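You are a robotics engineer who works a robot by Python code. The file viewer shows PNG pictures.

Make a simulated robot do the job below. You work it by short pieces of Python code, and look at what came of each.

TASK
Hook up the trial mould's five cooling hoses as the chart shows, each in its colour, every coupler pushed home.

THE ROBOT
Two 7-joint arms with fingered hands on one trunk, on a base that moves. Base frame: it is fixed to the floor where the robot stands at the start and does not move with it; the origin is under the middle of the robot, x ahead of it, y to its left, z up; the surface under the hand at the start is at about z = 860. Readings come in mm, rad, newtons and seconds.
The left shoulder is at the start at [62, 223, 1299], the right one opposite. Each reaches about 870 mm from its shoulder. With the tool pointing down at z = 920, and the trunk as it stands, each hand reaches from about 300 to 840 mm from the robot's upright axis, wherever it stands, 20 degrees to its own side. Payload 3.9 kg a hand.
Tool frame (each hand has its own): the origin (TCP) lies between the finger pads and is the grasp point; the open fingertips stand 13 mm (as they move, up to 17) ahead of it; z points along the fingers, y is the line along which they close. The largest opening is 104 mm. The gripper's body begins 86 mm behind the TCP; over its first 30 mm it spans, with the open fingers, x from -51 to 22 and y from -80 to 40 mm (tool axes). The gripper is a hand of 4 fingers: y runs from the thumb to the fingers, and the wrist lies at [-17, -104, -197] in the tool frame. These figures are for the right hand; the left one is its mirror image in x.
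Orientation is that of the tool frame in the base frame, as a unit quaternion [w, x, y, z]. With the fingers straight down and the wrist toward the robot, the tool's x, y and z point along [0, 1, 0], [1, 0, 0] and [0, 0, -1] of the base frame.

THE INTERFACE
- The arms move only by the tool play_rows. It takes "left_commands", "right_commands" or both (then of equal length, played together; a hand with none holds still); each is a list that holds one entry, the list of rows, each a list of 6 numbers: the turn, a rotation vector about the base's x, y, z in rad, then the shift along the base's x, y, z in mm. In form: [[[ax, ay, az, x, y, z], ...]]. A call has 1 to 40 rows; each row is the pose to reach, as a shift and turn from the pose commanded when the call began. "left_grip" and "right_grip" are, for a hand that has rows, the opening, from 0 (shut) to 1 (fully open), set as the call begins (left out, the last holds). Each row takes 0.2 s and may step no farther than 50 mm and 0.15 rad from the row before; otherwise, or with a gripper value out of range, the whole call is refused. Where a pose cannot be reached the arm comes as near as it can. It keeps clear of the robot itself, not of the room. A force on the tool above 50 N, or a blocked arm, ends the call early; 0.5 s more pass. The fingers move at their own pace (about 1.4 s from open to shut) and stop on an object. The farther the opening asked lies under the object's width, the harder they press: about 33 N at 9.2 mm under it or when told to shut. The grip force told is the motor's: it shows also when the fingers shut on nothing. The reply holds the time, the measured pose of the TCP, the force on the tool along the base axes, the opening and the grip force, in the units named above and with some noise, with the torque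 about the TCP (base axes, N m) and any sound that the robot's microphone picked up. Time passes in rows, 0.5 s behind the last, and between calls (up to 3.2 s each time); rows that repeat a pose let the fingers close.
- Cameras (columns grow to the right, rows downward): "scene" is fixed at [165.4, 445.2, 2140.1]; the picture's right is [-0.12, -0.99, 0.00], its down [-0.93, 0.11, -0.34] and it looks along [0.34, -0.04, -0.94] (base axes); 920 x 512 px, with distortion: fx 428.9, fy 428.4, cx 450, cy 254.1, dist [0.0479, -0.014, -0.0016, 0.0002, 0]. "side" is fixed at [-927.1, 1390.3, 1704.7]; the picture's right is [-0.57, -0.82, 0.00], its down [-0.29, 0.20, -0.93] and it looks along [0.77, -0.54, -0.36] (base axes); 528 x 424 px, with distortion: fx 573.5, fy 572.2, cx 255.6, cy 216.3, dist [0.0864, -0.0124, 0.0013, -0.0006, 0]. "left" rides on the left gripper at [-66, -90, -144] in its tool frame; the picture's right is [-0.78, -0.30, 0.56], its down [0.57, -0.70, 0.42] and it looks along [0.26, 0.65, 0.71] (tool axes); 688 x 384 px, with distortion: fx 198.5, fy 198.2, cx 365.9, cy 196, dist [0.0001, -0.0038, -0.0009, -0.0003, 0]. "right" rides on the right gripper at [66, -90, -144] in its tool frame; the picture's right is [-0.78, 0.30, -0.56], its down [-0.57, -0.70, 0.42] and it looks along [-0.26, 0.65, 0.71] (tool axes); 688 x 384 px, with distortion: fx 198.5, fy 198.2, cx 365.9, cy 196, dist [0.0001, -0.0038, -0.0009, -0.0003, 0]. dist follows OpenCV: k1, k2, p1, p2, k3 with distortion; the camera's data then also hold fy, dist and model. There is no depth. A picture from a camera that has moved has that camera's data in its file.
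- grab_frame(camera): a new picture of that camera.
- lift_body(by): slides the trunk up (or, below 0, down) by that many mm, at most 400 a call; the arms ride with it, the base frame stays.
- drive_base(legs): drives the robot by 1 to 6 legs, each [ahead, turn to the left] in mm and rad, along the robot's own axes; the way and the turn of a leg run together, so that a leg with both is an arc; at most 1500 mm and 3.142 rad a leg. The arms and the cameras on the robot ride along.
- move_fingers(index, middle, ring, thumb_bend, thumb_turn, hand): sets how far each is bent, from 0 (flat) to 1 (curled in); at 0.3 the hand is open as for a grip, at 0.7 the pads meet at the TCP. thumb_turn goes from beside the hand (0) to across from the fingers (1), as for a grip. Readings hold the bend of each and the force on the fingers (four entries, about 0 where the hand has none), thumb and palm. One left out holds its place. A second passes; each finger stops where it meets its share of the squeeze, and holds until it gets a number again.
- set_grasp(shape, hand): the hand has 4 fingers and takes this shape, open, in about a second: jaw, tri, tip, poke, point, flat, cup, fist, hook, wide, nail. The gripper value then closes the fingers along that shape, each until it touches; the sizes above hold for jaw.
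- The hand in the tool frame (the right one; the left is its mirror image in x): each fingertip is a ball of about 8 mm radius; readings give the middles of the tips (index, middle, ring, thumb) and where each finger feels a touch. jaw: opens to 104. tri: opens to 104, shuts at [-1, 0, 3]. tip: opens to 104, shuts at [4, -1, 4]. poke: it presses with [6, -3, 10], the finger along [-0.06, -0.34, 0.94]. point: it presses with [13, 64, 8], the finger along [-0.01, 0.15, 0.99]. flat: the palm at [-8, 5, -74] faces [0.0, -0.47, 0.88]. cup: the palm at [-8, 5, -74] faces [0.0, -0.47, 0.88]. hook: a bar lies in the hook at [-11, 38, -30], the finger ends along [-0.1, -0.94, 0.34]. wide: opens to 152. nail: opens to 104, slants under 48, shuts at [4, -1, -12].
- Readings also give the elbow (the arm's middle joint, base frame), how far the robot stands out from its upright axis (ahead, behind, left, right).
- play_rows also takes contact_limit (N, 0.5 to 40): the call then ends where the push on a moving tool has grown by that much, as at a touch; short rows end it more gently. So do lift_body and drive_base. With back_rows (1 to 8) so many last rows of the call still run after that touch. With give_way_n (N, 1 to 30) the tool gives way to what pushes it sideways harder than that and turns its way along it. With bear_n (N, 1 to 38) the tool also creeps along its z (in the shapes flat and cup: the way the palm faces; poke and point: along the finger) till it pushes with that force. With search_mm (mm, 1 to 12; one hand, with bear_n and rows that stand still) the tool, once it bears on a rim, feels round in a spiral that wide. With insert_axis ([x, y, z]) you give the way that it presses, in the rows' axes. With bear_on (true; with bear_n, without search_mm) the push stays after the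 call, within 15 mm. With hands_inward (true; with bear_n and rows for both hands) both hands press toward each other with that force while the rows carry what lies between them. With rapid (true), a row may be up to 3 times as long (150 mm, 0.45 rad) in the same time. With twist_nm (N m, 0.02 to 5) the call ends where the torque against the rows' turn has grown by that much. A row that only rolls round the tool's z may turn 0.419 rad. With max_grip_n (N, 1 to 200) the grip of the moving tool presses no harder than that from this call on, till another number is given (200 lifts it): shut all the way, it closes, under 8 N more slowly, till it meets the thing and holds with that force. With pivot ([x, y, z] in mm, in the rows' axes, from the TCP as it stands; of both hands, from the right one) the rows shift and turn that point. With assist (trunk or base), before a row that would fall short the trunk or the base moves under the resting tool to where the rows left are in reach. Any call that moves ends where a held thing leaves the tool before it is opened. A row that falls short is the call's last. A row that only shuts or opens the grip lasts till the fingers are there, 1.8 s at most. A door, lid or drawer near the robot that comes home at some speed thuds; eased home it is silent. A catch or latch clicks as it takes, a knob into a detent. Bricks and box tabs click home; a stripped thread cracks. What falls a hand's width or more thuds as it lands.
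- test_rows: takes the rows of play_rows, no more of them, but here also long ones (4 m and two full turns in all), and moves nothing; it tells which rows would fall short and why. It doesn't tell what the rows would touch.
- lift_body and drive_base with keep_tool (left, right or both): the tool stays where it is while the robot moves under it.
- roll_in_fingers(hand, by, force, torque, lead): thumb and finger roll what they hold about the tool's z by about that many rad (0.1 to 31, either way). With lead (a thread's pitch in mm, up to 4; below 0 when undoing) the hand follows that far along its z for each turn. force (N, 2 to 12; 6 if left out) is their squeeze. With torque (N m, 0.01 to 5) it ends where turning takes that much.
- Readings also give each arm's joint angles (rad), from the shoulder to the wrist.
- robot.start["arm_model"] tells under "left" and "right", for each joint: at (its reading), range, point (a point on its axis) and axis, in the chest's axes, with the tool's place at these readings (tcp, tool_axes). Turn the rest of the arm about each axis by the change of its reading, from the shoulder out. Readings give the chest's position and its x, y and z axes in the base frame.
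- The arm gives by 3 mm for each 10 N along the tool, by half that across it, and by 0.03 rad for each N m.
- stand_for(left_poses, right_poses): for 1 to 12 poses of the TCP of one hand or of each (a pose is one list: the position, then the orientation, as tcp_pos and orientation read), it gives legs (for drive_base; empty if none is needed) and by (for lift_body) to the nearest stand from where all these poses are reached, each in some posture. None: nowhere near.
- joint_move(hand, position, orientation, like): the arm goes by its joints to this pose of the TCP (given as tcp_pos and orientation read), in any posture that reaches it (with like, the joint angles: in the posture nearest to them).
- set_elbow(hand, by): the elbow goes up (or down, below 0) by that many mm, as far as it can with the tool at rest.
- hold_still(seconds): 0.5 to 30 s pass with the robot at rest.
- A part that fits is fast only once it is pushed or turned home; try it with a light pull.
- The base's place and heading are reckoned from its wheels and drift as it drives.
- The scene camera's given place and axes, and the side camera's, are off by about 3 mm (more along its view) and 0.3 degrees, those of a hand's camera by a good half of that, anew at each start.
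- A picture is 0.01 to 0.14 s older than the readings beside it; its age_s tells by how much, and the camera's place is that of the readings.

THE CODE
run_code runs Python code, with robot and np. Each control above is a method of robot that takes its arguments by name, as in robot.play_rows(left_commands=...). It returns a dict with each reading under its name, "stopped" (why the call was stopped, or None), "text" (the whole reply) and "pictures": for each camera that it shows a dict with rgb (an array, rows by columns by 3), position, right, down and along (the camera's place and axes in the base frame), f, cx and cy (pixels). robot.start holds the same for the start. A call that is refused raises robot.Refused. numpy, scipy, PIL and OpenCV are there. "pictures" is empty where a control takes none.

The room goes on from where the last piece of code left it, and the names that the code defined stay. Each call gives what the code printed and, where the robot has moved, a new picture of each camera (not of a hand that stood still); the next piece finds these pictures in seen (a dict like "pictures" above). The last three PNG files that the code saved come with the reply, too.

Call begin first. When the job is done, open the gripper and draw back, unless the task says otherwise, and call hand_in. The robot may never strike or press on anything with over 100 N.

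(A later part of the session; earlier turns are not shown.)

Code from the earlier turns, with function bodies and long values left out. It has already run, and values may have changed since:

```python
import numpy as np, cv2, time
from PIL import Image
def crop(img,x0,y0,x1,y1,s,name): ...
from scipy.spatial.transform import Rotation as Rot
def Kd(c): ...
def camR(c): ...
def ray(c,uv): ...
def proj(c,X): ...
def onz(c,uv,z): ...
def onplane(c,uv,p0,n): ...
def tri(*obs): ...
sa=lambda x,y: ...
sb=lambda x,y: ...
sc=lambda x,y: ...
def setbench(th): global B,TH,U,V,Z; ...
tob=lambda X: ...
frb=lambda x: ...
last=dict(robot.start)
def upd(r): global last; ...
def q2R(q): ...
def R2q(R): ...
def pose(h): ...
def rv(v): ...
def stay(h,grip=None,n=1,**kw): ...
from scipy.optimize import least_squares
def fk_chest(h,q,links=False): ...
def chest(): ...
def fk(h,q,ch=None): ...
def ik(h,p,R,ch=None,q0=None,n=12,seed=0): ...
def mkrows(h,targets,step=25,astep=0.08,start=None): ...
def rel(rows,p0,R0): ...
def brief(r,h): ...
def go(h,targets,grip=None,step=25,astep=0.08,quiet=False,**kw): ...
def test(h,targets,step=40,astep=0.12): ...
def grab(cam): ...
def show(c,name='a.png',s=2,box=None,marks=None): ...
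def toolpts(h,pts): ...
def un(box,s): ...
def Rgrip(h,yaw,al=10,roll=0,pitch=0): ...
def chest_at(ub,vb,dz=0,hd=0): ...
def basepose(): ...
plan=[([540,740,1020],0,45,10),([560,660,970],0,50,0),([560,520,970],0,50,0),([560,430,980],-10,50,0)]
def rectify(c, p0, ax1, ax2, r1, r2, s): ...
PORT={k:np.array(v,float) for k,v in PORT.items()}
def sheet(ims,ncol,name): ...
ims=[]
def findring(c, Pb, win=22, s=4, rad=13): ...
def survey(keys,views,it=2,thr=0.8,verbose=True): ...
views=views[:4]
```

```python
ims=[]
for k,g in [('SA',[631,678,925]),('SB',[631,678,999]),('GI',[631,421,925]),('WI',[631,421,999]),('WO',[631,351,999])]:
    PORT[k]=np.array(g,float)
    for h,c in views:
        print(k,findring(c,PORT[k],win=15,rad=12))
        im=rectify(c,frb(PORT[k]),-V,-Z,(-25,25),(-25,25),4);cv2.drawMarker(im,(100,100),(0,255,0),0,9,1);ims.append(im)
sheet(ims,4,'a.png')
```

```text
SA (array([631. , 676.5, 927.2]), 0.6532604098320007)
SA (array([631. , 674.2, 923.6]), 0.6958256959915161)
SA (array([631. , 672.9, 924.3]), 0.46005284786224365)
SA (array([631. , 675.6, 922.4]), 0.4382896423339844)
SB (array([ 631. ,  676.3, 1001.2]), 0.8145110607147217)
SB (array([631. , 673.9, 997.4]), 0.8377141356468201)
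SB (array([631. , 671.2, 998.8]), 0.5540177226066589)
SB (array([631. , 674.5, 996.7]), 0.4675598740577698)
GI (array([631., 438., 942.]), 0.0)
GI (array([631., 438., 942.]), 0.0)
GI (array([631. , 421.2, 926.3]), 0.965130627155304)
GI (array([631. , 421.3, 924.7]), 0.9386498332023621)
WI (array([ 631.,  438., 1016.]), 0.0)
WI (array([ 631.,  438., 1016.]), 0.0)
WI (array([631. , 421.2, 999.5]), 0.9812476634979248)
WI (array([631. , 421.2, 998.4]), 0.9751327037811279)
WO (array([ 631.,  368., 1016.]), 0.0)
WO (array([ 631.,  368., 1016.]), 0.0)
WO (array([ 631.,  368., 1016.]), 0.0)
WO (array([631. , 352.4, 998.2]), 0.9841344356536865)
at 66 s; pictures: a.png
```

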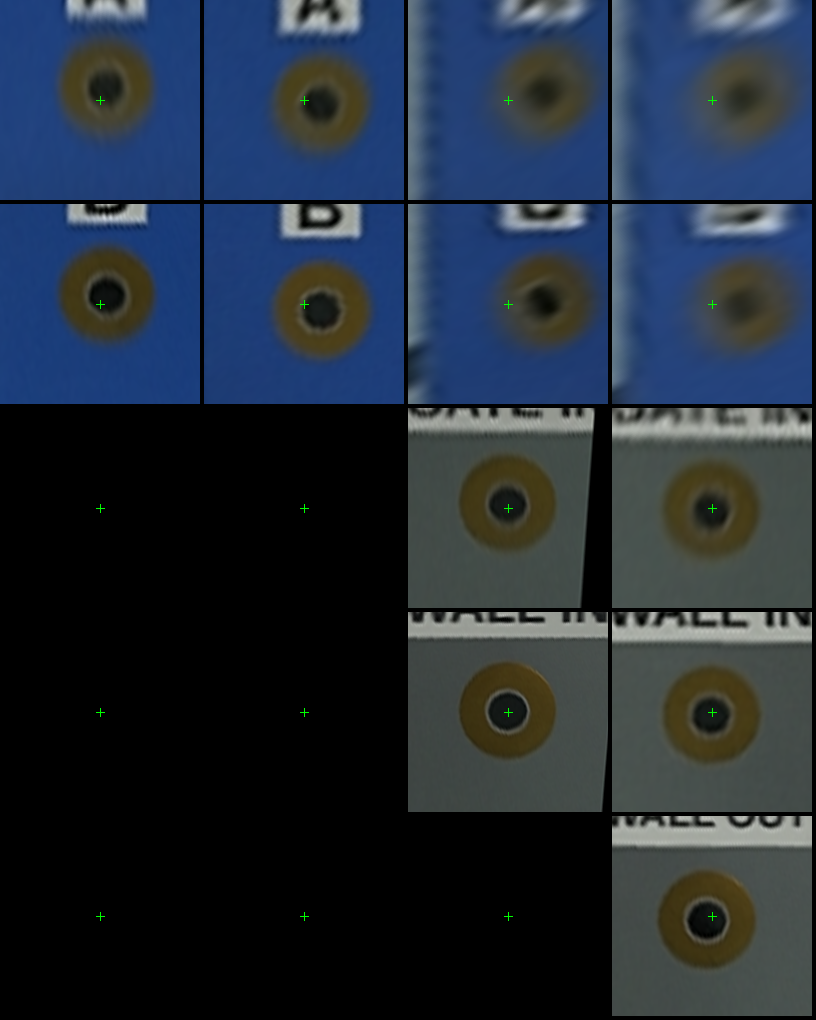

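```python
def findring(c,Pb,win=15,s=4,rad=12):
    im=rectify(c,frb(Pb),-V,-Z,(-win-20,win+20),(-win-20,win+20),s).astype(np.float32)
    if (im.sum(2)==0).mean()>0.35: return np.array(Pb),0.
    bg=np.median(im.reshape(-1,3),0)
    n=int(15*s);g=np.hypot(*np.meshgrid(np.arange(-n,n+1),np.arange(-n,n+1)))/s
    a1=np.clip((rad-g)*1.0+.5,0,1)[...,None];a2=np.clip((5-g)*1.0+.5,0,1)[...,None]
    T=(bg*(1-a1)+np.array([88,68,24])*a1)*(1-a2)+np.array([24,26,26])*a2
    m=cv2.matchTemplate(im,T.astype(np.float32),cv2.TM_CCOEFF_NORMED);m[~np.isfinite(m)]=0
    j,i=np.unravel_index(m.argmax(),m.shape);sc_=m[j,i];di=dj=0
    if 0<i<m.shape[1]-1 and 0<j<m.shape[0]-1:
        di=.5*(m[j,i-1]-m[j,i+1])/(m[j,i-1]-2*m[j,i]+m[j,i+1]+1e-9);dj=.5*(m[j-1,i]-m[j+1,i])/(m[j-1,i]-2*m[j,i]+m[j+1,i]+1e-9)
    a=(i+di+n)/s-win-20;b=(j+dj+n)/s-win-20
    return np.array(Pb)+np.array([0,-a,-b]),float(sc_)
CMD={}
def settle(t=0.6): return upd(robot.hold_still(seconds=t))
def sync(h=None,n=2):
    acc={k:[] for k in ([h] if h else ['left','right'])}
    for i in range(n):
        settle(0.5)
        for k in acc: acc[k].append(pose(k))
    for k,v in acc.items(): CMD[k]=(np.mean([a for a,b in v],0),Rot.from_matrix([b for a,b in v]).mean().as_matrix())
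def go(h,targets,grip=None,step=25,astep=0.08,quiet=False,hold=0,**kw):
    if CMD.get(h) is None: sync(h)
    base=CMD[h];rows=mkrows(h,targets,step,astep,start=base);rows+= [rows[-1]]*hold;first=True
    while rows:
        ch,rows=rows[:40],rows[40:]
        a={h+'_commands':[rel(ch,*base)]}
        if grip is not None and first: a[h+'_grip']=float(grip)
        r=upd(robot.play_rows(**a,**kw));first=False;base=ch[-1];CMD[h]=base
        if r['stopped'] or any(k in kw for k in ['bear_n','give_way_n']): CMD[h]=None
        if r['stopped']: break
        if np.linalg.norm(pose(h)[0]-base[0])>12 and 'bear_n' not in kw: print('fell short',pose(h)[0]-base[0]);CMD[h]=None;break
    if not quiet: brief(r,h)
    return r
def err(h):
    p,R=pose(h);return tob(p-CMD[h][0]),np.degrees(tob(Rot.from_matrix(R@CMD[h][1].T).as_rotvec()))
sync()
plan=[([560,450,960],-10,25,10),([550,400,1000],0,20,30),([550,520,950],0,15,20),([530,620,930],-10,15,10),([540,690,930],0,10,30),([540,760,940],0,15,0),([500,720,1000],-15,15,0)]
test('left',[(frb(p),Rgrip('left',y,a,ro)) for p,y,a,ro in plan])
for p,y,a,ro in plan:
    go('left',[(frb(p),Rgrip('left',y,a,ro))],quiet=True); settle(0.8); views.append(('left',grab('left')))
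    print(err('left'),last['chest position'])
OB=survey(['SA','SB','GI','WI','WO'],views,thr=0.75)
```

```text
every row is in reach
left fingertips at the last pose, as now bent (base frame): [[354.0, 829.0, 998.0], [335.0, 830.0, 993.0], [300.0, 802.0, 1044.0], [342.0, 781.0, 997.0]]
(array([-0.3, -1.1, -0.2]), array([-0.3, -0.2, -0.2])) [-41.5, 313.3, 1299.4]
(array([ 0.7, -1.1, -0.6]), array([-0.2,  0.1, -0. ])) [-41.5, 313.4, 1299.4]
(array([ 0.4, -1.9, -1.2]), array([-0.5,  0. ,  0.2])) [-41.5, 312.7, 1302.0]
(array([ 0.3, -2.8, -1.2]), array([-0.4,  0.1,  0.2])) [-41.5, 312.7, 1302.0]
(array([ 1. , -1.1, -1.8]), array([-0.1,  0.3,  0.1])) [-41.5, 312.7, 1302.0]
(array([ 0.3, -1.9, -0.1]), array([-0.1,  0.2, -0.2])) [-40.8, 312.9, 1297.1]
(array([ 0.3, -2.8, -0.7]), array([-0.2,  0.2,  0.3])) [-40.8, 312.9, 1297.1]
SA [635.1 676.5 921.4] [(0, 0.92), (1, 0.93), (2, 0.87), (3, 0.84), (4, 0.77), (6, 0.78), (7, 0.91), (8, 0.86), (9, 0.93), (10, 0.93)] [0.1, 1.7, 0.5, 0.6, 0.4, 1.0, 0.2, 0.8, 1.1, 1.1]
SB [635.1 676.3 996.1] [(0, 0.93), (1, 0.94), (2, 0.89), (3, 0.87), (4, 0.85), (6, 0.84), (7, 0.95), (8, 0.93), (9, 0.93), (10, 0.94)] [0.2, 1.5, 0.5, 0.7, 0.3, 0.9, 0.2, 0.8, 0.9, 1.1]
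GI [632.1 421.3 924.1] [(2, 0.85), (3, 0.89), (4, 0.82)] [0.4, 0.6, 0.2]
WI [632.8 421.2 997.4] [(2, 0.78), (3, 0.89), (4, 0.82), (5, 0.86)] [0.4, 0.8, 0.4, 0.5]
WO [632.7 352.1 996.7] [(3, 0.85), (4, 0.82), (5, 0.81)] [0.4, 0.4, 0.4]
at 83 s; pictures: scene, left, side
```

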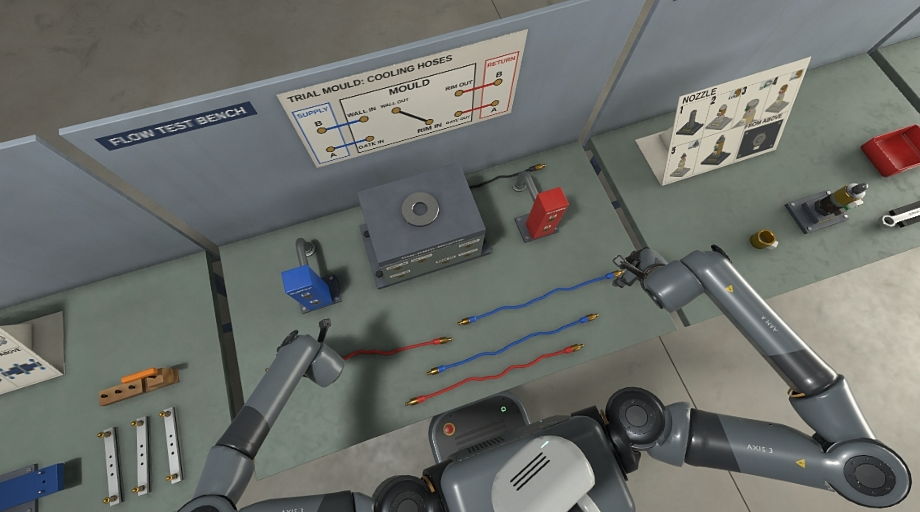

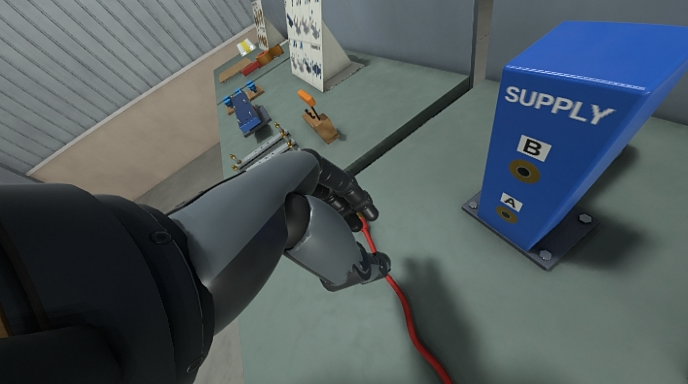

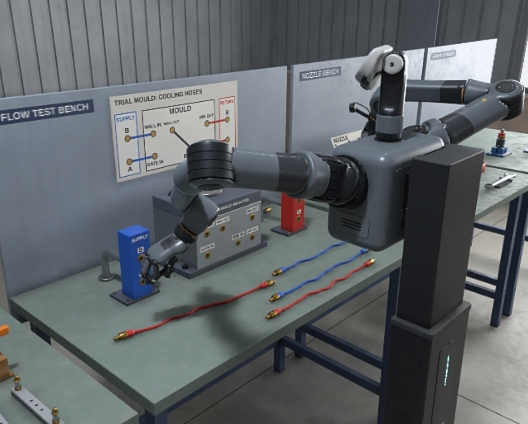

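```python
CAL={'left':np.zeros(6),'right':np.zeros(6)}
def corr(c,x):
    R=camR(c);c2=dict(c);c2['position']=np.array(c['position'])+R@x[:3];R2=R@rv(x[3:]);c2['right'],c2['down'],c2['along']=R2.T;return c2
def BA(OB,h,fitcam=True,x0=None):
    keys=list(OB)
    def res(x):
        r=[]
        for j,k in enumerate(keys):
            X=frb(x[6+3*j:9+3*j])
            for i,c,uv,s_,_ in OB[k]:
                o,v=ray(corr(c,x[:6]),uv);d=X-o;e=d-v*(d@v);r+=list(e/(0.3+np.linalg.norm(d)/600))
        r+=list(x[:3]/1.7)+list(x[3:6]/0.003)
        return np.array(r)
    o=least_squares(res,np.r_[np.zeros(6),np.concatenate([PORT[k] for k in keys])],x_scale=np.r_[1,1,1,.003,.003,.003,np.ones(3*len(keys))])
    print('cam',o.x[:3],np.degrees(o.x[3:6]).round(2).tolist(),'rms',np.sqrt((res(o.x)[:-6]**2).mean()),'before',np.sqrt((res(np.r_[np.zeros(6),np.concatenate([PORT[k] for k in keys])])[:-6]**2).mean()))
    for j,k in enumerate(keys): print(k,o.x[6+3*j:9+3*j])
    return o.x[:6],{k:o.x[6+3*j:9+3*j] for j,k in enumerate(keys)}
xl,pl=BA(OB,'left')
for k in ['SB','WI']:
    for i,c,uv,s_,_ in OB[k]: print(k,i,tob(onplane(corr(c,xl),uv,frb(pl[k]),U))-pl[k])
```

```text
cam [-0.4 -1.7  1.8] [-0.03, 0.14, -0.07] rms 0.4548508276741025 before 0.6343969494121354
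SA [636.1 678.4 921. ]
SB [636.  678.3 995.6]
GI [633.1 423.2 924.2]
WI [633.  423.  998.1]
WO [632.7 354.3 997.7]
SB 0 [0.  0.  0.6]
SB 1 [ 0.   0.7 -1.4]
SB 2 [ 0.  -0.7  1. ]
SB 3 [0.  0.6 0.2]
SB 4 [ 0.  -1.4  0.3]
SB 6 [ 0.   0.9 -0.3]
SB 7 [ 0.  -0.  -0.5]
SB 8 [ 0.  -0.1  0.1]
SB 9 [ 0.  -0.3  1. ]
SB 10 [ 0.   0.7 -0.7]
WI 2 [0.  0.3 0.4]
WI 3 [ 0.   0.6 -0.3]
WI 4 [ 0.  -0.2 -0.5]
WI 5 [ 0.  -0.5  0.7]
at 83 s; pictures: none, as the robot has not moved
```

```python
CAL['left']=xl
for k in pl: PORT[k]=pl[k].copy()
def gc(h): return corr(grab(h),CAL[h])
tg=[(frb([480,600,1020]),Rgrip('left',20,10,0)),(frb([452,400,1000]),Rgrip('left',70,10,0)),(frb([452,265,950]),Rgrip('left',90,10,0))]
test('left',tg+[(frb([452,265,872]),None)])
print(ik('left',frb([452,265,872]),Rgrip('left',90,10,0),q0=np.array([1.3,0.1,-1.8,0.8,-1,1.6,0.7]),n=0))
```

```text
every row is in reach
left fingertips at the last pose, as now bent (base frame): [[364.0, 359.0, 870.0], [368.0, 339.0, 867.0], [403.0, 317.0, 921.0], [413.0, 359.0, 870.0]]
[(np.float64(0.40136775448041795), array([ 1.3,  0.1, -1.8,  0.7, -1.1,  1.6,  0.8]), array([ 275.2,  536. , 1209.7]))]
at 83 s; pictures: scene, side
```

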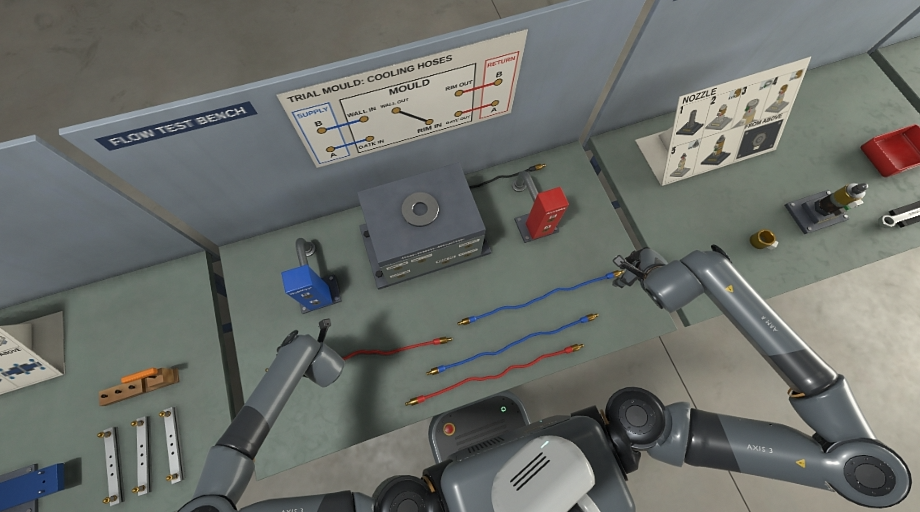

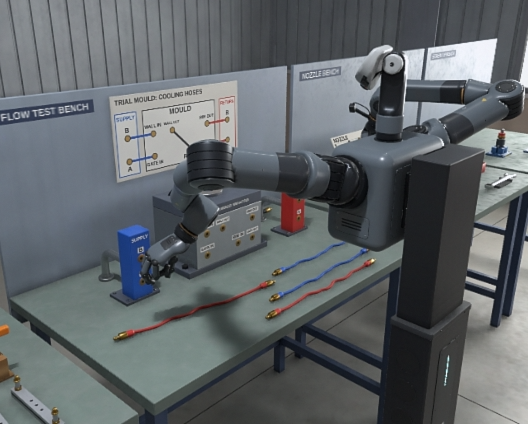

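```python
SPH=[('tipI',[8,17,3.5],8.5),('tipM',[-11,17,4],8.5),('tipT',[0,-17,3],9),('dipI',[9,38,-10],10),('pipI',[11,52,-35],11),('mcpI',[12,42,-72],13),('pipM',[-11,52,-35],11),('ring',[-33,25,-35],12),('mcpR',[-38,40,-72],13),
('ipT',[0,-26,-25],12),('mcpT',[0,-38,-52],17),('thenar',[0,-22,-78],23),('palm',[-1,0,-100],25),('palm2',[-27,0,-100],25),('base',[-15,-42,-122],36),('flange',[-17,-68,-150],43),('wrist',[-17,-104,-197],55),('cam',[66,-90,-144],17),('cam2',[72,-106,-162],17)]
def boxes():
    uf=PORT['WI'][0];v0=PORT['WI'][1]-105
    return {'mould':([uf,v0-149,860],[uf+216,v0+149,1084]),'sup':([PORT['SB'][0],PORT['SB'][1]-34,860],[PORT['SB'][0]+66,PORT['SB'][1]+34,1074]),
    'ret':([uf,v0-362-34,860],[uf+66,v0-362+34,1074]),'wall':([uf+296,-2000,860],[uf+400,3000,1480]),'pipe':([uf+66,v0-362-15,860],[uf+195,v0-362+15,975])}
def clear(h,p,R,skip=()):
    s=np.array([1 if h=='right' else -1,1,1]);best=[]
    for nm,c,r_ in SPH:
        if nm in skip: continue
        X=tob(p+R@(np.array(c)*s))
        for b,(lo,hi) in boxes().items():
            best.append((round(float(np.linalg.norm(np.maximum(0,np.maximum(np.array(lo)-X,X-np.array(hi))))-r_),1),nm,b))
    return sorted(best)[:3]
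def pathclear(h,targets):
    rows=mkrows(h,targets,10,0.04,start=CMD.get(h));m=min((clear(h,p,R)[0],tob(p).round().tolist()) for p,R in rows);print('min clearance',m);return m[0][0]
pathclear('left',tg+[(frb([452,265,872]),None)])
go('left',tg,grip=0.42);settle(0.8);c1=gc('left')
def topview(c,u0,v0,half=60,s=6,z=869,name='a.png',grid=10):
    im=rectify(c,frb([u0,v0,z]),-V,-U,(-half,half),(-half,half),s)
    for t in range(-half//grid*grid,half+1,grid):
        for t2 in range(-half//grid*grid,half+1,grid):
            cv2.circle(im,(int((t+half)*s),int((t2+half)*s)),1,(255,255,0) if (t or t2) else (255,0,255),-1)
    if name: Image.fromarray(im).save(name)
    return im
topview(c1,452,270);print(last['left_joint angles'],err('left'))
```

```text
min clearance ((22.0, 'wrist', 'mould'), [452.0, 265.0, 872.0])
[left] t=88.9 uvz=[452.9 264.5 950.3] F=[ 0.5  0.5 -1. ] gap=41.2 gf=0.0 stop=None
[1.375, 0.227, -1.602, 0.934, -1.115, 1.689, 0.981] (array([ 0.6, -0.7,  1.1]), array([ 0.1, -0.4, -0. ]))
at 90 s; pictures: scene, left, side, a.png
```

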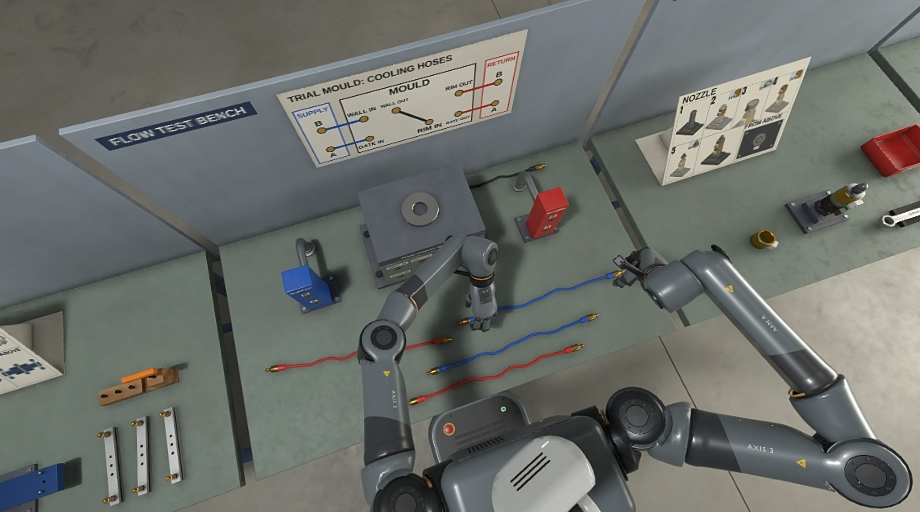

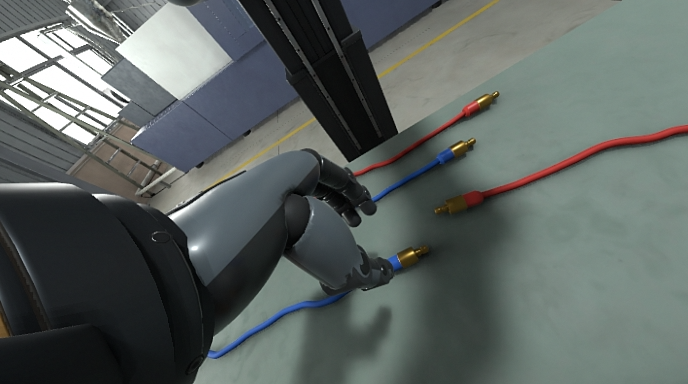

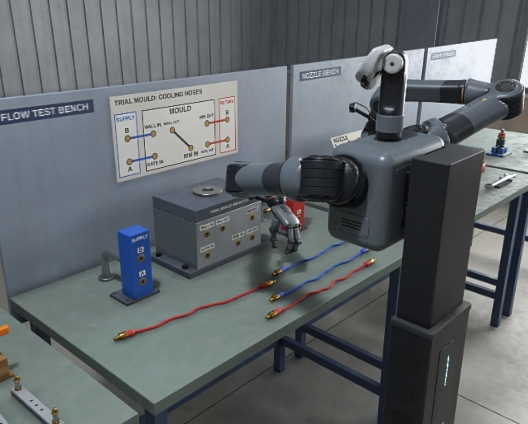

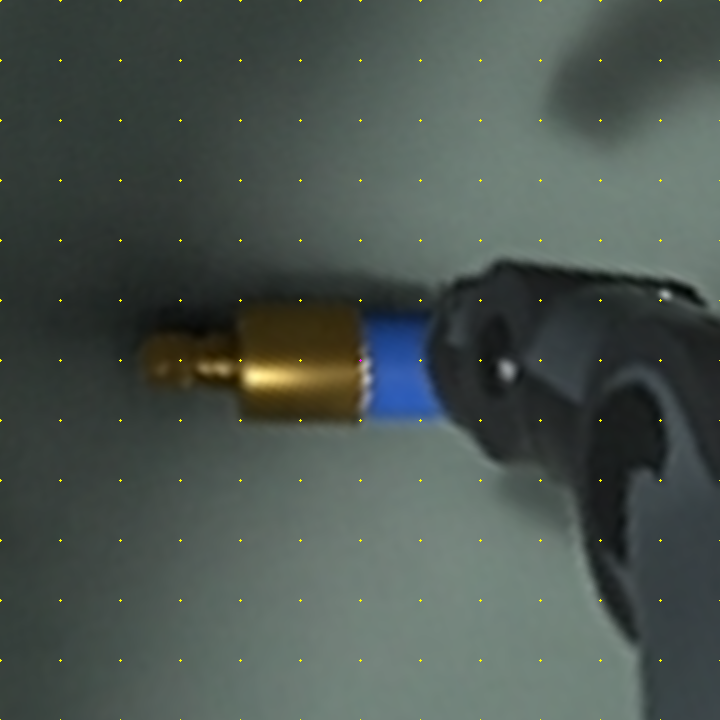

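```python
Rg=Rgrip('left',89,10,0)
go('left',[(frb([451,268.5,884]),Rg)],step=12,hold=2);c2=gc('left');print(err('left'))
topview(c2,452,270)
r=go('left',[(frb([451,268.5,868]),Rg)],step=1.5,contact_limit=3)
settle();print(last['text'])
```

```text
[left] t=91.3 uvz=[451.5 268.1 883.8] F=[ 0.  -0.1 -0.1] gap=41.2 gf=0.1 stop=None
(array([ 0.5, -0.4, -0.2]), array([ 0.2, -0.3,  0.1]))
[left] t=93.6 uvz=[451.7 267.2 875.8] F=[ 0.8 -0.8  0.8] gap=43.4 gf=0.0 stop=stopped in row 9 (left hand): the force on the tool changed by as much as was asked; the commanded pose now lies on the row's line, as far along as the tool got stopped in row 9 (left hand): the force on the tool changed by as much as was asked; the commanded pose now lies on the row's line, as far along as the tool got
t: 94.2
left_tcp_pos: [387.5, 353.8, 876.2]
left_orientation: [-0.058, 0.768, -0.634, -0.066]
left_ft_force: [0.4, -0.5, 2.3]
left_mean force: [0.17, 0.23, 1.46]
left_torque: [-0.03, 0.04, -0.02]
left_finger_gap: 43.1
left_grip_force: 0.1
left_shape: tri
left_bend: [0.53, 0.53, 0.95, 0.54, 1.0]
left_finger forces: [0.0, 1.8, 0.0, 0.0, 0.0, 0.1]
left_fingertips: [[-9.9, 29.8, 3.7], [11.6, 29.9, 4.5], [29.5, -7.4, -54.0], [0.7, -30.1, 2.9]]
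left_touch: [-, [16.1, 28.3, 12.6], -, -]
left_joint angles: [1.272, 0.098, -1.677, 0.716, -1.162, 1.634, 0.845]
left_elbow: [272.9, 540.3, 1207.4]
right_tcp_pos: [385.5, 17.4, 1199.6]
right_orientation: [-0.114, 0.924, 0.362, 0.049]
right_ft_force: [0.0, 0.0, -0.6]
right_mean force: [0.18, 0.02, 0.06]
right_torque: [0.02, -0.01, -0.04]
right_finger_gap: 29.5
right_grip_force: 0.1
right_shape: tri
right_bend: [0.58, 0.58, 0.95, 0.59, 1.0]
right_finger forces: [0.0, 0.1, 0.1, 0.0, 0.0, 0.0]
right_fingertips: [[8.6, 23.3, 3.8], [-9.9, 23.1, 3.6], [-30.1, -6.7, -54.0], [0.3, -23.5, 3.1]]
right_joint angles: [1.347, 2.48, -1.211, 2.381, -1.48, 1.248, -1.756]
right_elbow: [1.2, -133.8, 1427.4]
trunk travel left (down, up): [-752.0, 188.0]
robot x, y, heading: [-42.1, 313.3, 0.204]
stands out: [625.0, 243.0, 292.0, 521.0]
chest position: [-41.7, 311.9, 1297.9]
chest axes: [[0.9795, 0.2015, 0.0], [-0.2015, 0.9795, 0.0001], [0.0, -0.0001, 1.0]]
at 94 s; pictures: scene, left, side, a.png
```

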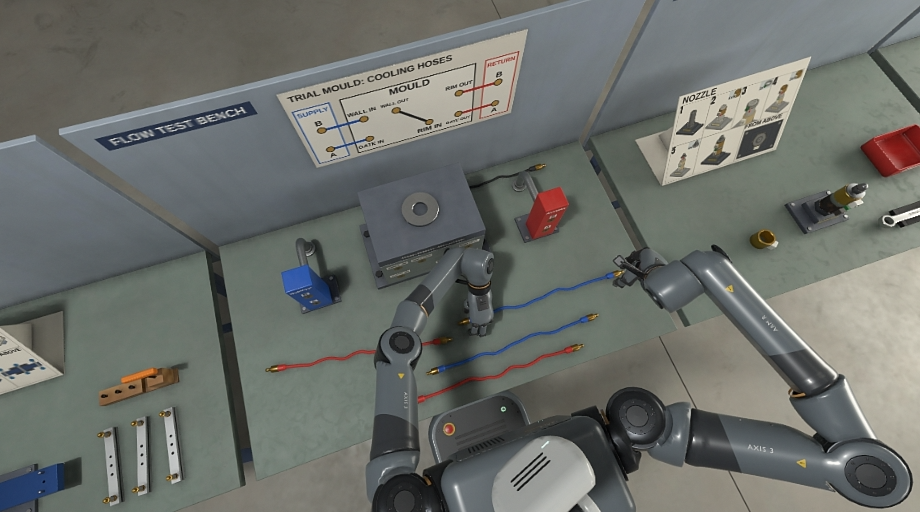

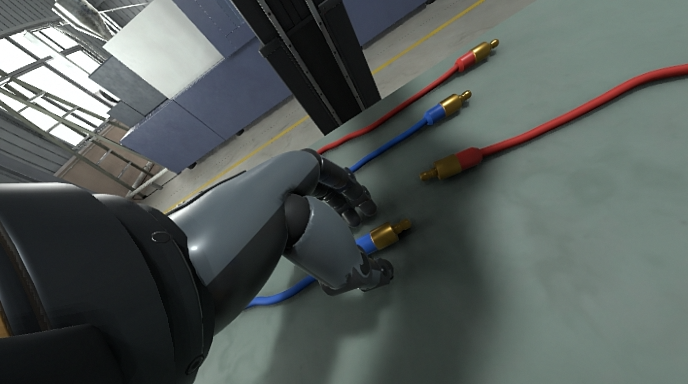

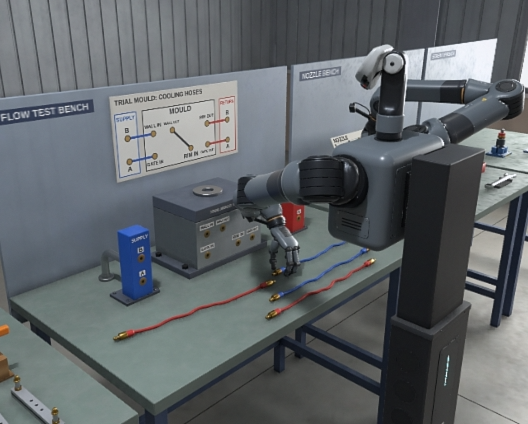

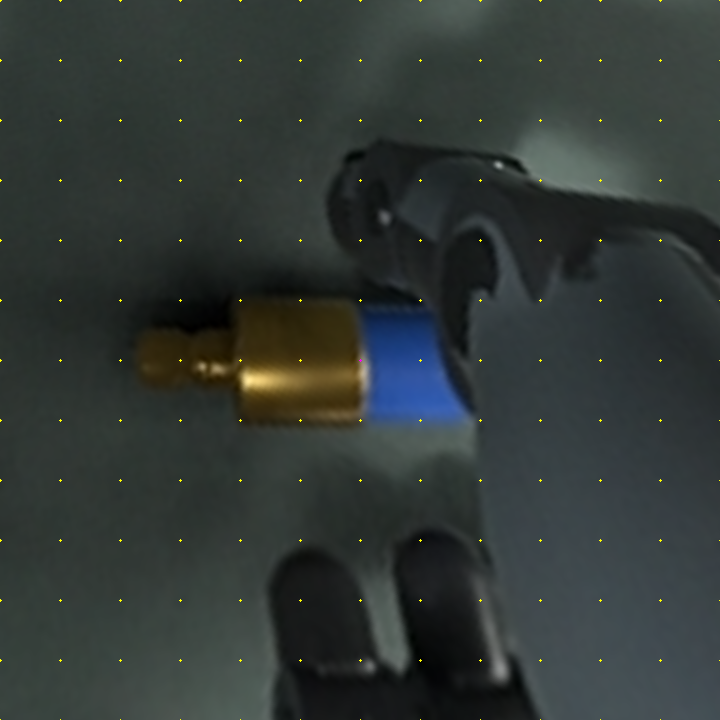

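```python
def fing(h,r=None):
    r=r or last
    print('  tips',r[h+'_fingertips'],'ff',r[h+'_finger forces'],'touch',r.get(h+'_touch'),'gap',r[h+'_finger_gap'],'gf',r[h+'_grip_force'])
r=upd(robot.play_rows(left_commands=[[[0,0,0,0,0,0.3]]*3],left_grip=0.22));brief(r,'left');fing('left',r)
r=stay('left',0.0,n=6);brief(r,'left');fing('left',r)
c3=gc('left');topview(c3,452,270)
```

```text
[left] t=95.8 uvz=[452.  266.7 876.3] F=[-0.1  0.1 -0.1] gap=22.9 gf=0.0 stop=None
  tips [[-9.6, 20.2, 4.3], [10.7, 20.0, 4.2], [29.5, -7.4, -54.0], [-0.1, -21.2, 3.0]] ff [0.0, 0.0, 0.0, 0.0, 0.0, 0.0] touch None gap 22.9 gf 0.0
[left] t=97.8 uvz=[452.1 267.3 877.3] F=[0.  0.3 0.8] gap=10.4 gf=33.4 stop=None
  tips [[-7.9, 14.5, 3.8], [11.3, 13.5, 3.4], [29.9, -5.4, -64.3], [0.2, -13.1, 2.1]] ff [15.0, 13.9, 0.0, 0.0, 30.5, 0.0] touch [[-8.0, 10.5, 4.3], [11.4, 8.6, 3.7], None, [0.3, -7.9, 3.7]] gap 10.4 gf 33.4
at 98 s; pictures: scene, left, side, a.png
```

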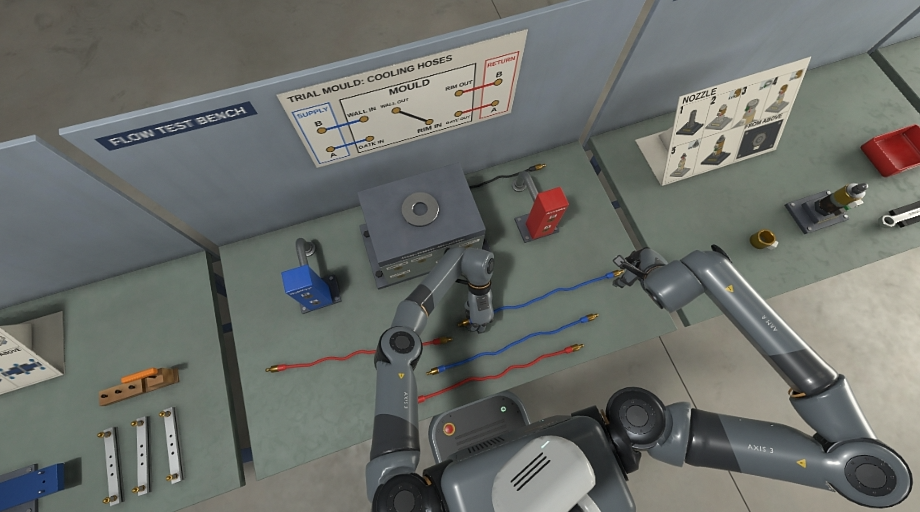

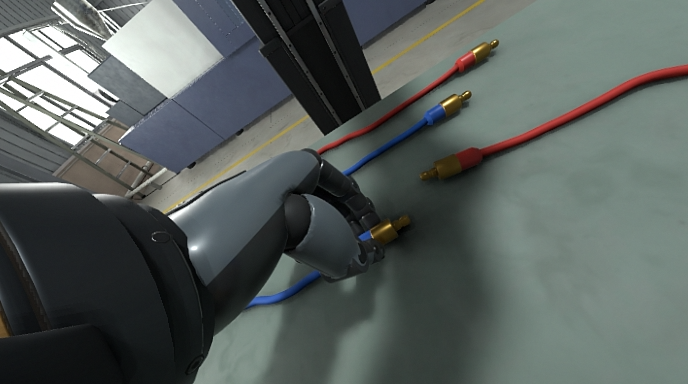

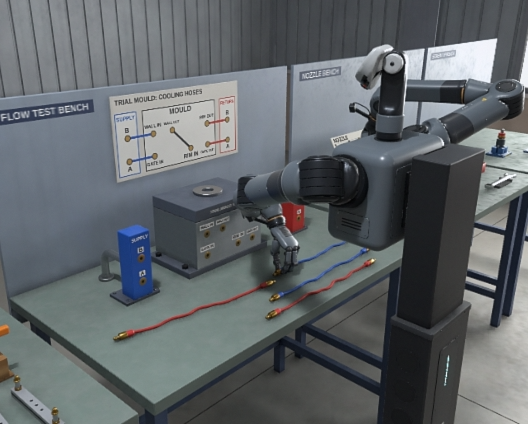

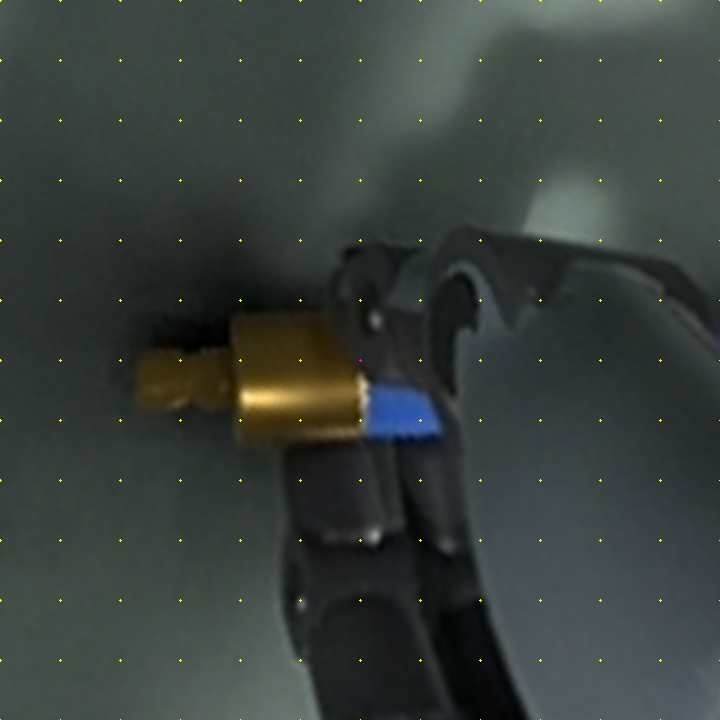

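```python
sync('left')
p,R=CMD['left'];b=tob(p)
tg=[(frb(b+[0,5,35]),None),(frb([460,320,950]),None),(frb([490,450,960]),Rgrip('left',78,10,5)),(frb([515,600,950]),Rgrip('left',50,10,15)),(frb([540,678,925]),Rgrip('left',0,10,25))]
pathclear('left',tg);test('left',tg)
go('left',tg[:1],step=8);fing('left')
go('left',tg[1:],step=15,astep=0.06);settle();fing('left');print(last['left_mean force'],last['left_torque'],err('left'))
c4=gc('left');show(c4,'a.png',5,(330,150,500,300))
```

```text
min clearance ((24.0, 'wrist', 'mould'), [452.0, 269.0, 886.0])
every row is in reach
left fingertips at the last pose, as now bent (base frame): [[396.0, 787.0, 915.0], [377.0, 782.0, 913.0], [346.0, 786.0, 978.0], [392.0, 762.0, 927.0]]
[left] t=100.2 uvz=[451.6 272.5 909.6] F=[ 0.4 -0.3 -0.4] gap=10.1 gf=33.0 stop=None
  tips [[-7.9, 14.5, 3.8], [11.3, 13.5, 3.4], [29.9, -5.4, -64.3], [0.2, -13.1, 2.1]] ff [14.1, 13.8, 0.0, 0.1, 28.9, 0.0] touch [[-8.8, 9.8, 5.6], [10.6, 8.4, 4.1], None, [0.0, -8.0, 3.8]] gap 10.1 gf 33.0
[left] t=108.5 uvz=[539.9 679.1 924.6] F=[ 0.7  0.9 -0.6] gap=9.4 gf=23.1 stop=None
  tips [[-8.5, 12.9, 3.8], [10.4, 11.8, 3.9], [30.3, -3.6, -65.4], [-0.1, -14.1, 3.1]] ff [10.6, 8.8, 0.1, 0.1, 19.8, 0.1] touch [[-7.5, 7.5, 5.8], [11.2, 7.2, 4.3], None, [0.2, -8.2, 3.6]] gap 9.4 gf 22.6
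[0.19, -0.27, -0.28] [-0.01, -0.02, 0.04] (array([-0. ,  1.1, -0.8]), array([ 0.4, -0. , -0.4]))
at 109 s; pictures: scene, left, side, a.png
```

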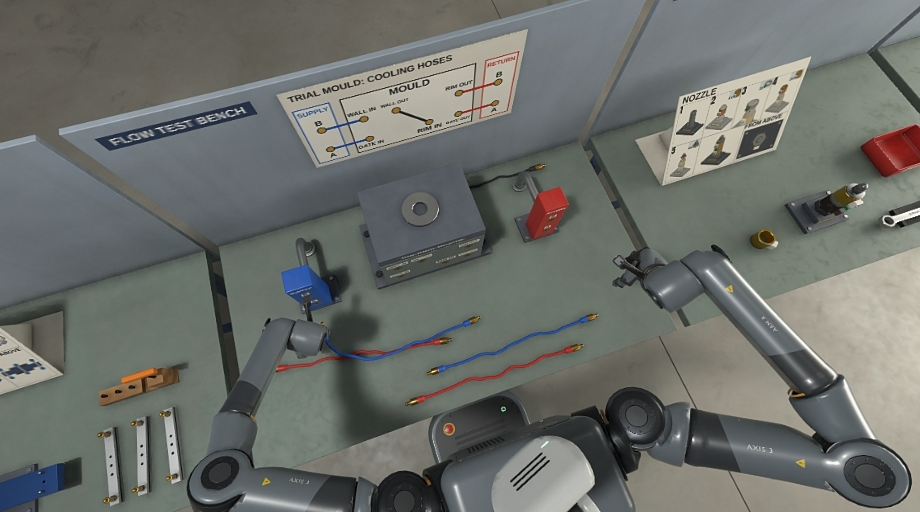

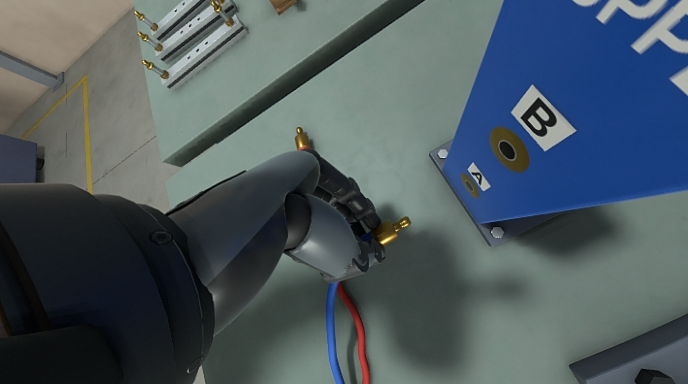

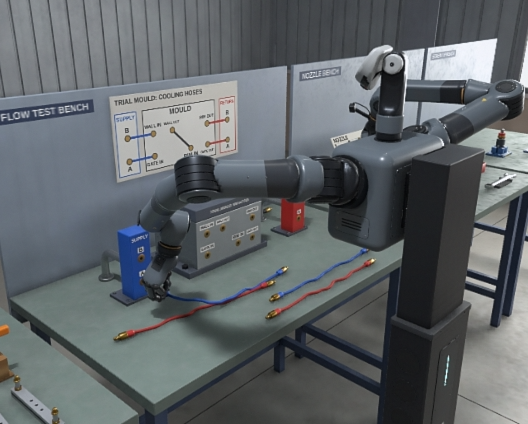

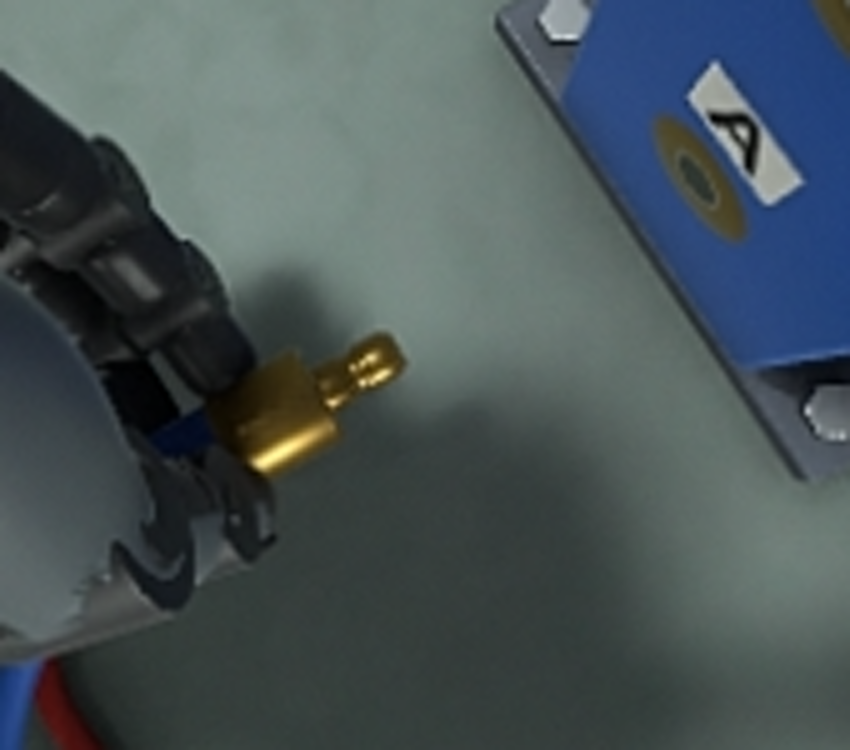

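```python
from scipy.optimize import minimize
PROF=[[(0,1.5),(1,3.1),(2.5,4.1),(4.5,4.5),(7.5,4.5),(8.5,3.8)],[(8.5,3.7),(11,3.7)],[(11,4.4),(16,4.4)],[(16,8.9),(36,8.9)]]
def perp(a):
    e1=np.cross(a,[0.13,0.21,0.97]);e1/=np.linalg.norm(e1);return e1,np.cross(a,e1)
ANG=np.linspace(0,2*np.pi,24,endpoint=False)
def hulls(c,tip,a,prof=PROF):
    e1,e2=perp(a);ring=np.outer(np.cos(ANG),e1)+np.outer(np.sin(ANG),e2);out=[]
    for seg in prof:
        X=np.vstack([tip-a*d+r_*ring for d,r_ in seg]);out.append(cv2.convexHull(proj(c,X).astype(np.float32))[:,0])
    return out
def render(c,tip,a,box,ss=6,prof=PROF):
    x0,y0,x1,y1=box;im=np.zeros(((y1-y0)*ss,(x1-x0)*ss),np.uint8)
    for hl in hulls(c,tip,a,prof): cv2.fillConvexPoly(im,np.round(((hl-[x0,y0]+.5)*ss-.5)*16).astype(np.int32),255,cv2.LINE_8,4)
    return cv2.resize(im.astype(np.float32)/255,None,fx=1/ss,fy=1/ss,interpolation=cv2.INTER_AREA)
def brass(img):
    f=cv2.GaussianBlur(img.astype(np.float32),(0,0),0.4);R_,G_,B_=f[...,0],f[...,1],f[...,2]
    y=(np.minimum(R_,G_*1.35)-B_)/(R_+G_+B_+25)
    m=np.clip((y-0.0)/0.17,0,1);m[(R_>200)&(G_>170)&(R_>B_+25)]=1
    return m
def overlay(c,tip,a,s=8,half=40,name=None):
    uv=proj(c,tip-a*20);box=(int(uv[0]-half),int(uv[1]-half),int(uv[0]+half),int(uv[1]+half));box=(max(0,box[0]),max(0,box[1]),box[2],box[3])
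    im=show(c,None,s,box)
    for hl in hulls(c,tip,a): cv2.polylines(im,[np.round(((hl-box[:2]+.5)*s-.5)*16).astype(np.int32)],True,(0,255,0),1,cv2.LINE_AA,4)
    if name: Image.fromarray(im).save(name)
    return im
def imgcost(c,tip0,a0,back=27,rad=16):
    # returns a function of (tip,a): mismatch in a region round the front of the coupler
    hl=np.vstack(hulls(c,tip0,a0,[[(-8,rad),(back,rad)]]));H_,W_=c['rgb'].shape[:2]
    box=(max(0,int(hl[:,0].min())-2),max(0,int(hl[:,1].min())-2),min(W_,int(hl[:,0].max())+3),min(H_,int(hl[:,1].max())+3))
    M=brass(c['rgb'])[box[1]:box[3],box[0]:box[2]]
    Wt=render(c,tip0,a0,box,2,[[(-8,rad),(back,rad)]])
    # cut at the line through the rear of the region
    pb=proj(c,tip0-a0*back);d=proj(c,tip0)-pb;gx,gy=np.meshgrid(np.arange(box[0],box[2]),np.arange(box[1],box[3]))
    Wt=Wt*(((gx-pb[0])*d[0]+(gy-pb[1])*d[1])>0)
    return lambda tip,a:float((Wt*(cv2.GaussianBlur(render(c,tip,a,box),(0,0),0.6)-M)**2).sum())
def touches(h,n=5):
    T=[];C=[]
    for i in range(n):
        settle(0.5);t=last.get(h+'_touch')
        if t and all(t[j] is not None for j in (0,1,3)): T.append([t[j] for j in (0,1,3)]);C.append([last[h+'_fingertips'][j] for j in (0,1,3)])
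    return np.mean(T,0),np.mean(C,0)
def inhand(h,c,T,C,al=10,guess=39,name='a.png',extra=None):
    s=1 if h=='right' else -1;p,R=pose(h)
    def mk(x):
        pa=np.radians(al+x[4]);ya=np.radians(x[3]);a=np.array([s*np.cos(pa)*np.cos(ya),np.sin(ya),np.sin(pa)*np.cos(ya)])
        return np.array([0,x[1],x[2]])+a*x[0],a
    x=np.array([guess,T[:,1]@[.25,.25,.5],7.,0,0])
    for it in range(2):
        t0,a0=mk(x);f=imgcost(c,p+R@t0,R@a0)
        def cost(x):
            t,a=mk(x);e=f(p+R@t,R@a)/0.6
            d=[np.linalg.norm(np.cross(q-t,a)) for q in C];dt=[np.linalg.norm(np.cross(q-t,a)) for q in T]
            e+=((np.array(dt)-np.mean(dt))**2).sum()/0.45**2+((np.array(d)-np.mean(d))**2).sum()/0.7**2
            for q,k in zip(T,C):
                zc=(t+a*((q-t)@a))[2];e+=((q[2]-(k[2]+0.42*(zc-k[2])))/0.8)**2
            e+=(x[3]/6)**2+(x[4]/6)**2
            if extra: e+=extra(p+R@t,R@a)
            return e
        o=minimize(cost,x,method='Nelder-Mead',options={'initial_simplex':np.vstack([x,x+np.diag([2,1.5,2,3,3])]),'xatol':.05,'fatol':.05,'maxfev':500});x=o.x
    t,a=mk(x);print('inhand: len %.1f y %.1f z %.1f yaw %.1f pitch %.1f cost %.1f'%(*x,o.fun),'tip',t,'| world tip',tob(p+R@t),'dir deg (v,z)',np.degrees(np.arcsin(tob(R@a)[1:])))
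    overlay(c,p+R@t,R@a,name=name);return t,a
T,C=touches('left');print(T,C);fing('left');c4=gc('left')
tip,ax=inhand('left',c4,T,C)
Image.fromarray(cv2.resize((brass(c4['rgb'])[195:275,350:430]*255).astype(np.uint8),None,fx=6,fy=6)).save('b.png')
print(findring(c4,PORT['SA']),findring(c4,PORT['SB']))
```

```text
[[-7.9  8.   5.8]
 [10.7  7.   4.4]
 [ 0.1 -8.5  3.9]] [[ -8.5  12.9   3.8]
 [ 10.4  11.8   3.9]
 [ -0.1 -14.1   3.1]]
  tips [[-8.5, 12.9, 3.8], [10.4, 11.8, 3.9], [30.3, -3.6, -65.4], [-0.1, -14.1, 3.1]] ff [10.7, 9.1, 0.0, 0.1, 20.0, 0.0] touch [[-7.8, 8.0, 6.1], [10.3, 6.4, 4.2], None, [0.3, -9.6, 3.8]] gap 9.3 gf 23.0
inhand: len 38.0 y -0.6 z 5.0 yaw 3.6 pitch 0.7 cost 8.7 tip [-37.2   1.8  12.1] | world tip [578.8 678.1 918.6] dir deg (v,z) [ 2.5 -2.1]
(array([636.1, 679. , 920.3]), 0.880794882774353) (array([636. , 678.8, 995.4]), 0.9278409481048584)
at 112 s; pictures: scene, side, a.png, b.png
```

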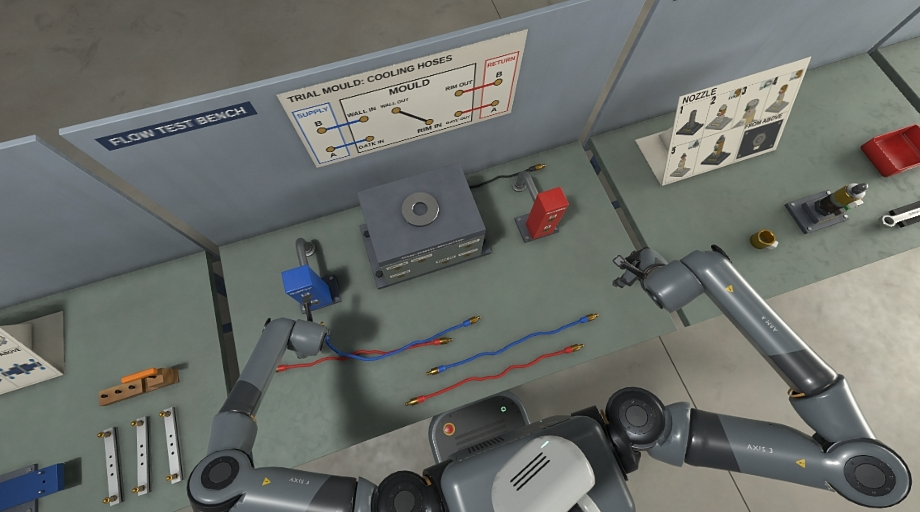

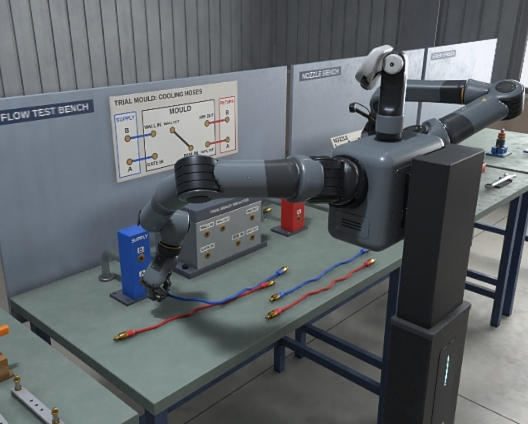

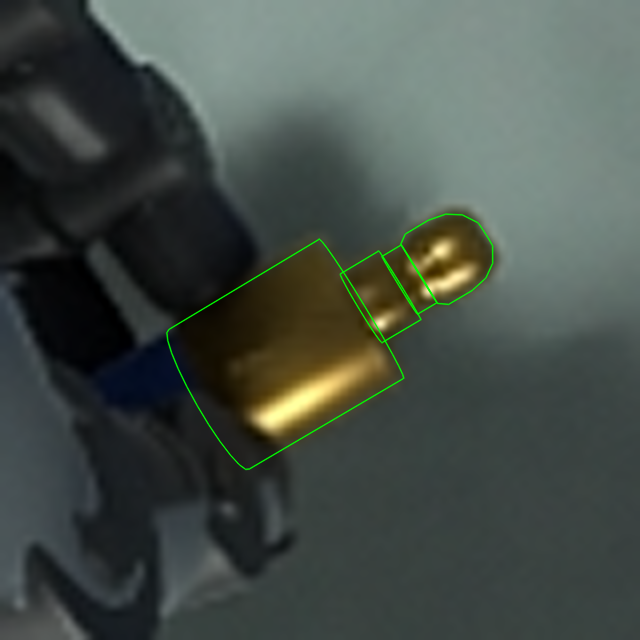

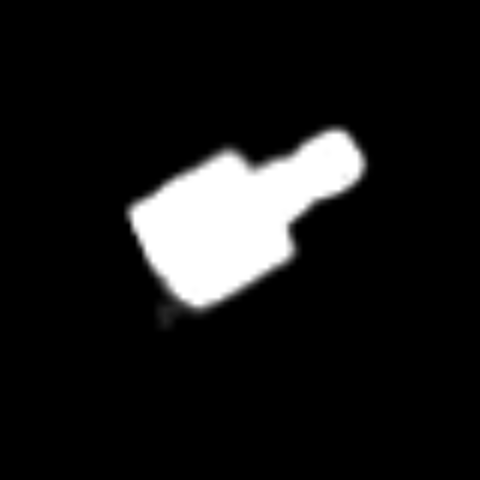

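```python
def alignR(R,ax,d=None):
    d=U if d is None else d;a=R@ax;w=np.cross(a,d);n=np.linalg.norm(w)
    return rv(w/n*np.arcsin(n))@R if n>1e-9 else R
def aim(h,tipb,tip,ax,R=None,step=8,iters=2,**kw):
    R=alignR(pose(h)[1] if R is None else R,ax);p=frb(tipb)-R@tip
    go(h,[(p,R)],step=step,astep=0.04,quiet=True,hold=2,**kw)
    for i in range(iters):
        settle(0.5);pm,Rm=pose(h);e=frb(tipb)-(pm+Rm@tip)
        if np.linalg.norm(e)<0.5: break
        go(h,[(CMD[h][0]+e,None)],quiet=True,hold=1,**kw)
    settle(0.5);pm,Rm=pose(h);print('tip at',tob(pm+Rm@tip),'dir',np.degrees(np.arcsin(tob(Rm@ax)[1:])),'F',tob(last[h+'_mean force']))
tb=np.array([636.1,678.8,920.7])
R=alignR(pose('left')[1],ax);print(clear('left',frb(tb+[16,0,0])-R@tip,R))
aim('left',tb-[12,0,0],tip,ax)
c5=gc('left');show(c5,'a.png',6,(340,140,500,290),proj(c5,[frb(tb)]));print(findring(c5,PORT['SA']),findring(c5,PORT['SB']));fing('left')
```

```text
[(4.7, 'tipI', 'sup'), (5.6, 'dipI', 'sup'), (12.1, 'cam', 'sup')]
tip at [623.2 679.3 921.4] dir [-0.  0.] F [-0.   0.1 -0.5]
(array([636.1, 678.2, 928.8]), 0.5121592879295349) (array([636. , 677.9, 999.2]), 0.8028954267501831)
  tips [[-8.5, 12.9, 3.8], [10.4, 11.8, 3.9], [30.3, -3.6, -65.4], [-0.1, -14.1, 3.1]] ff [10.5, 9.2, 0.0, 0.1, 20.0, 0.1] touch [[-7.9, 8.1, 6.1], [11.2, 7.2, 4.1], None, [-0.8, -8.7, 4.0]] gap 9.3 gf 23.3
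at 116 s; pictures: scene, left, side, a.png
```

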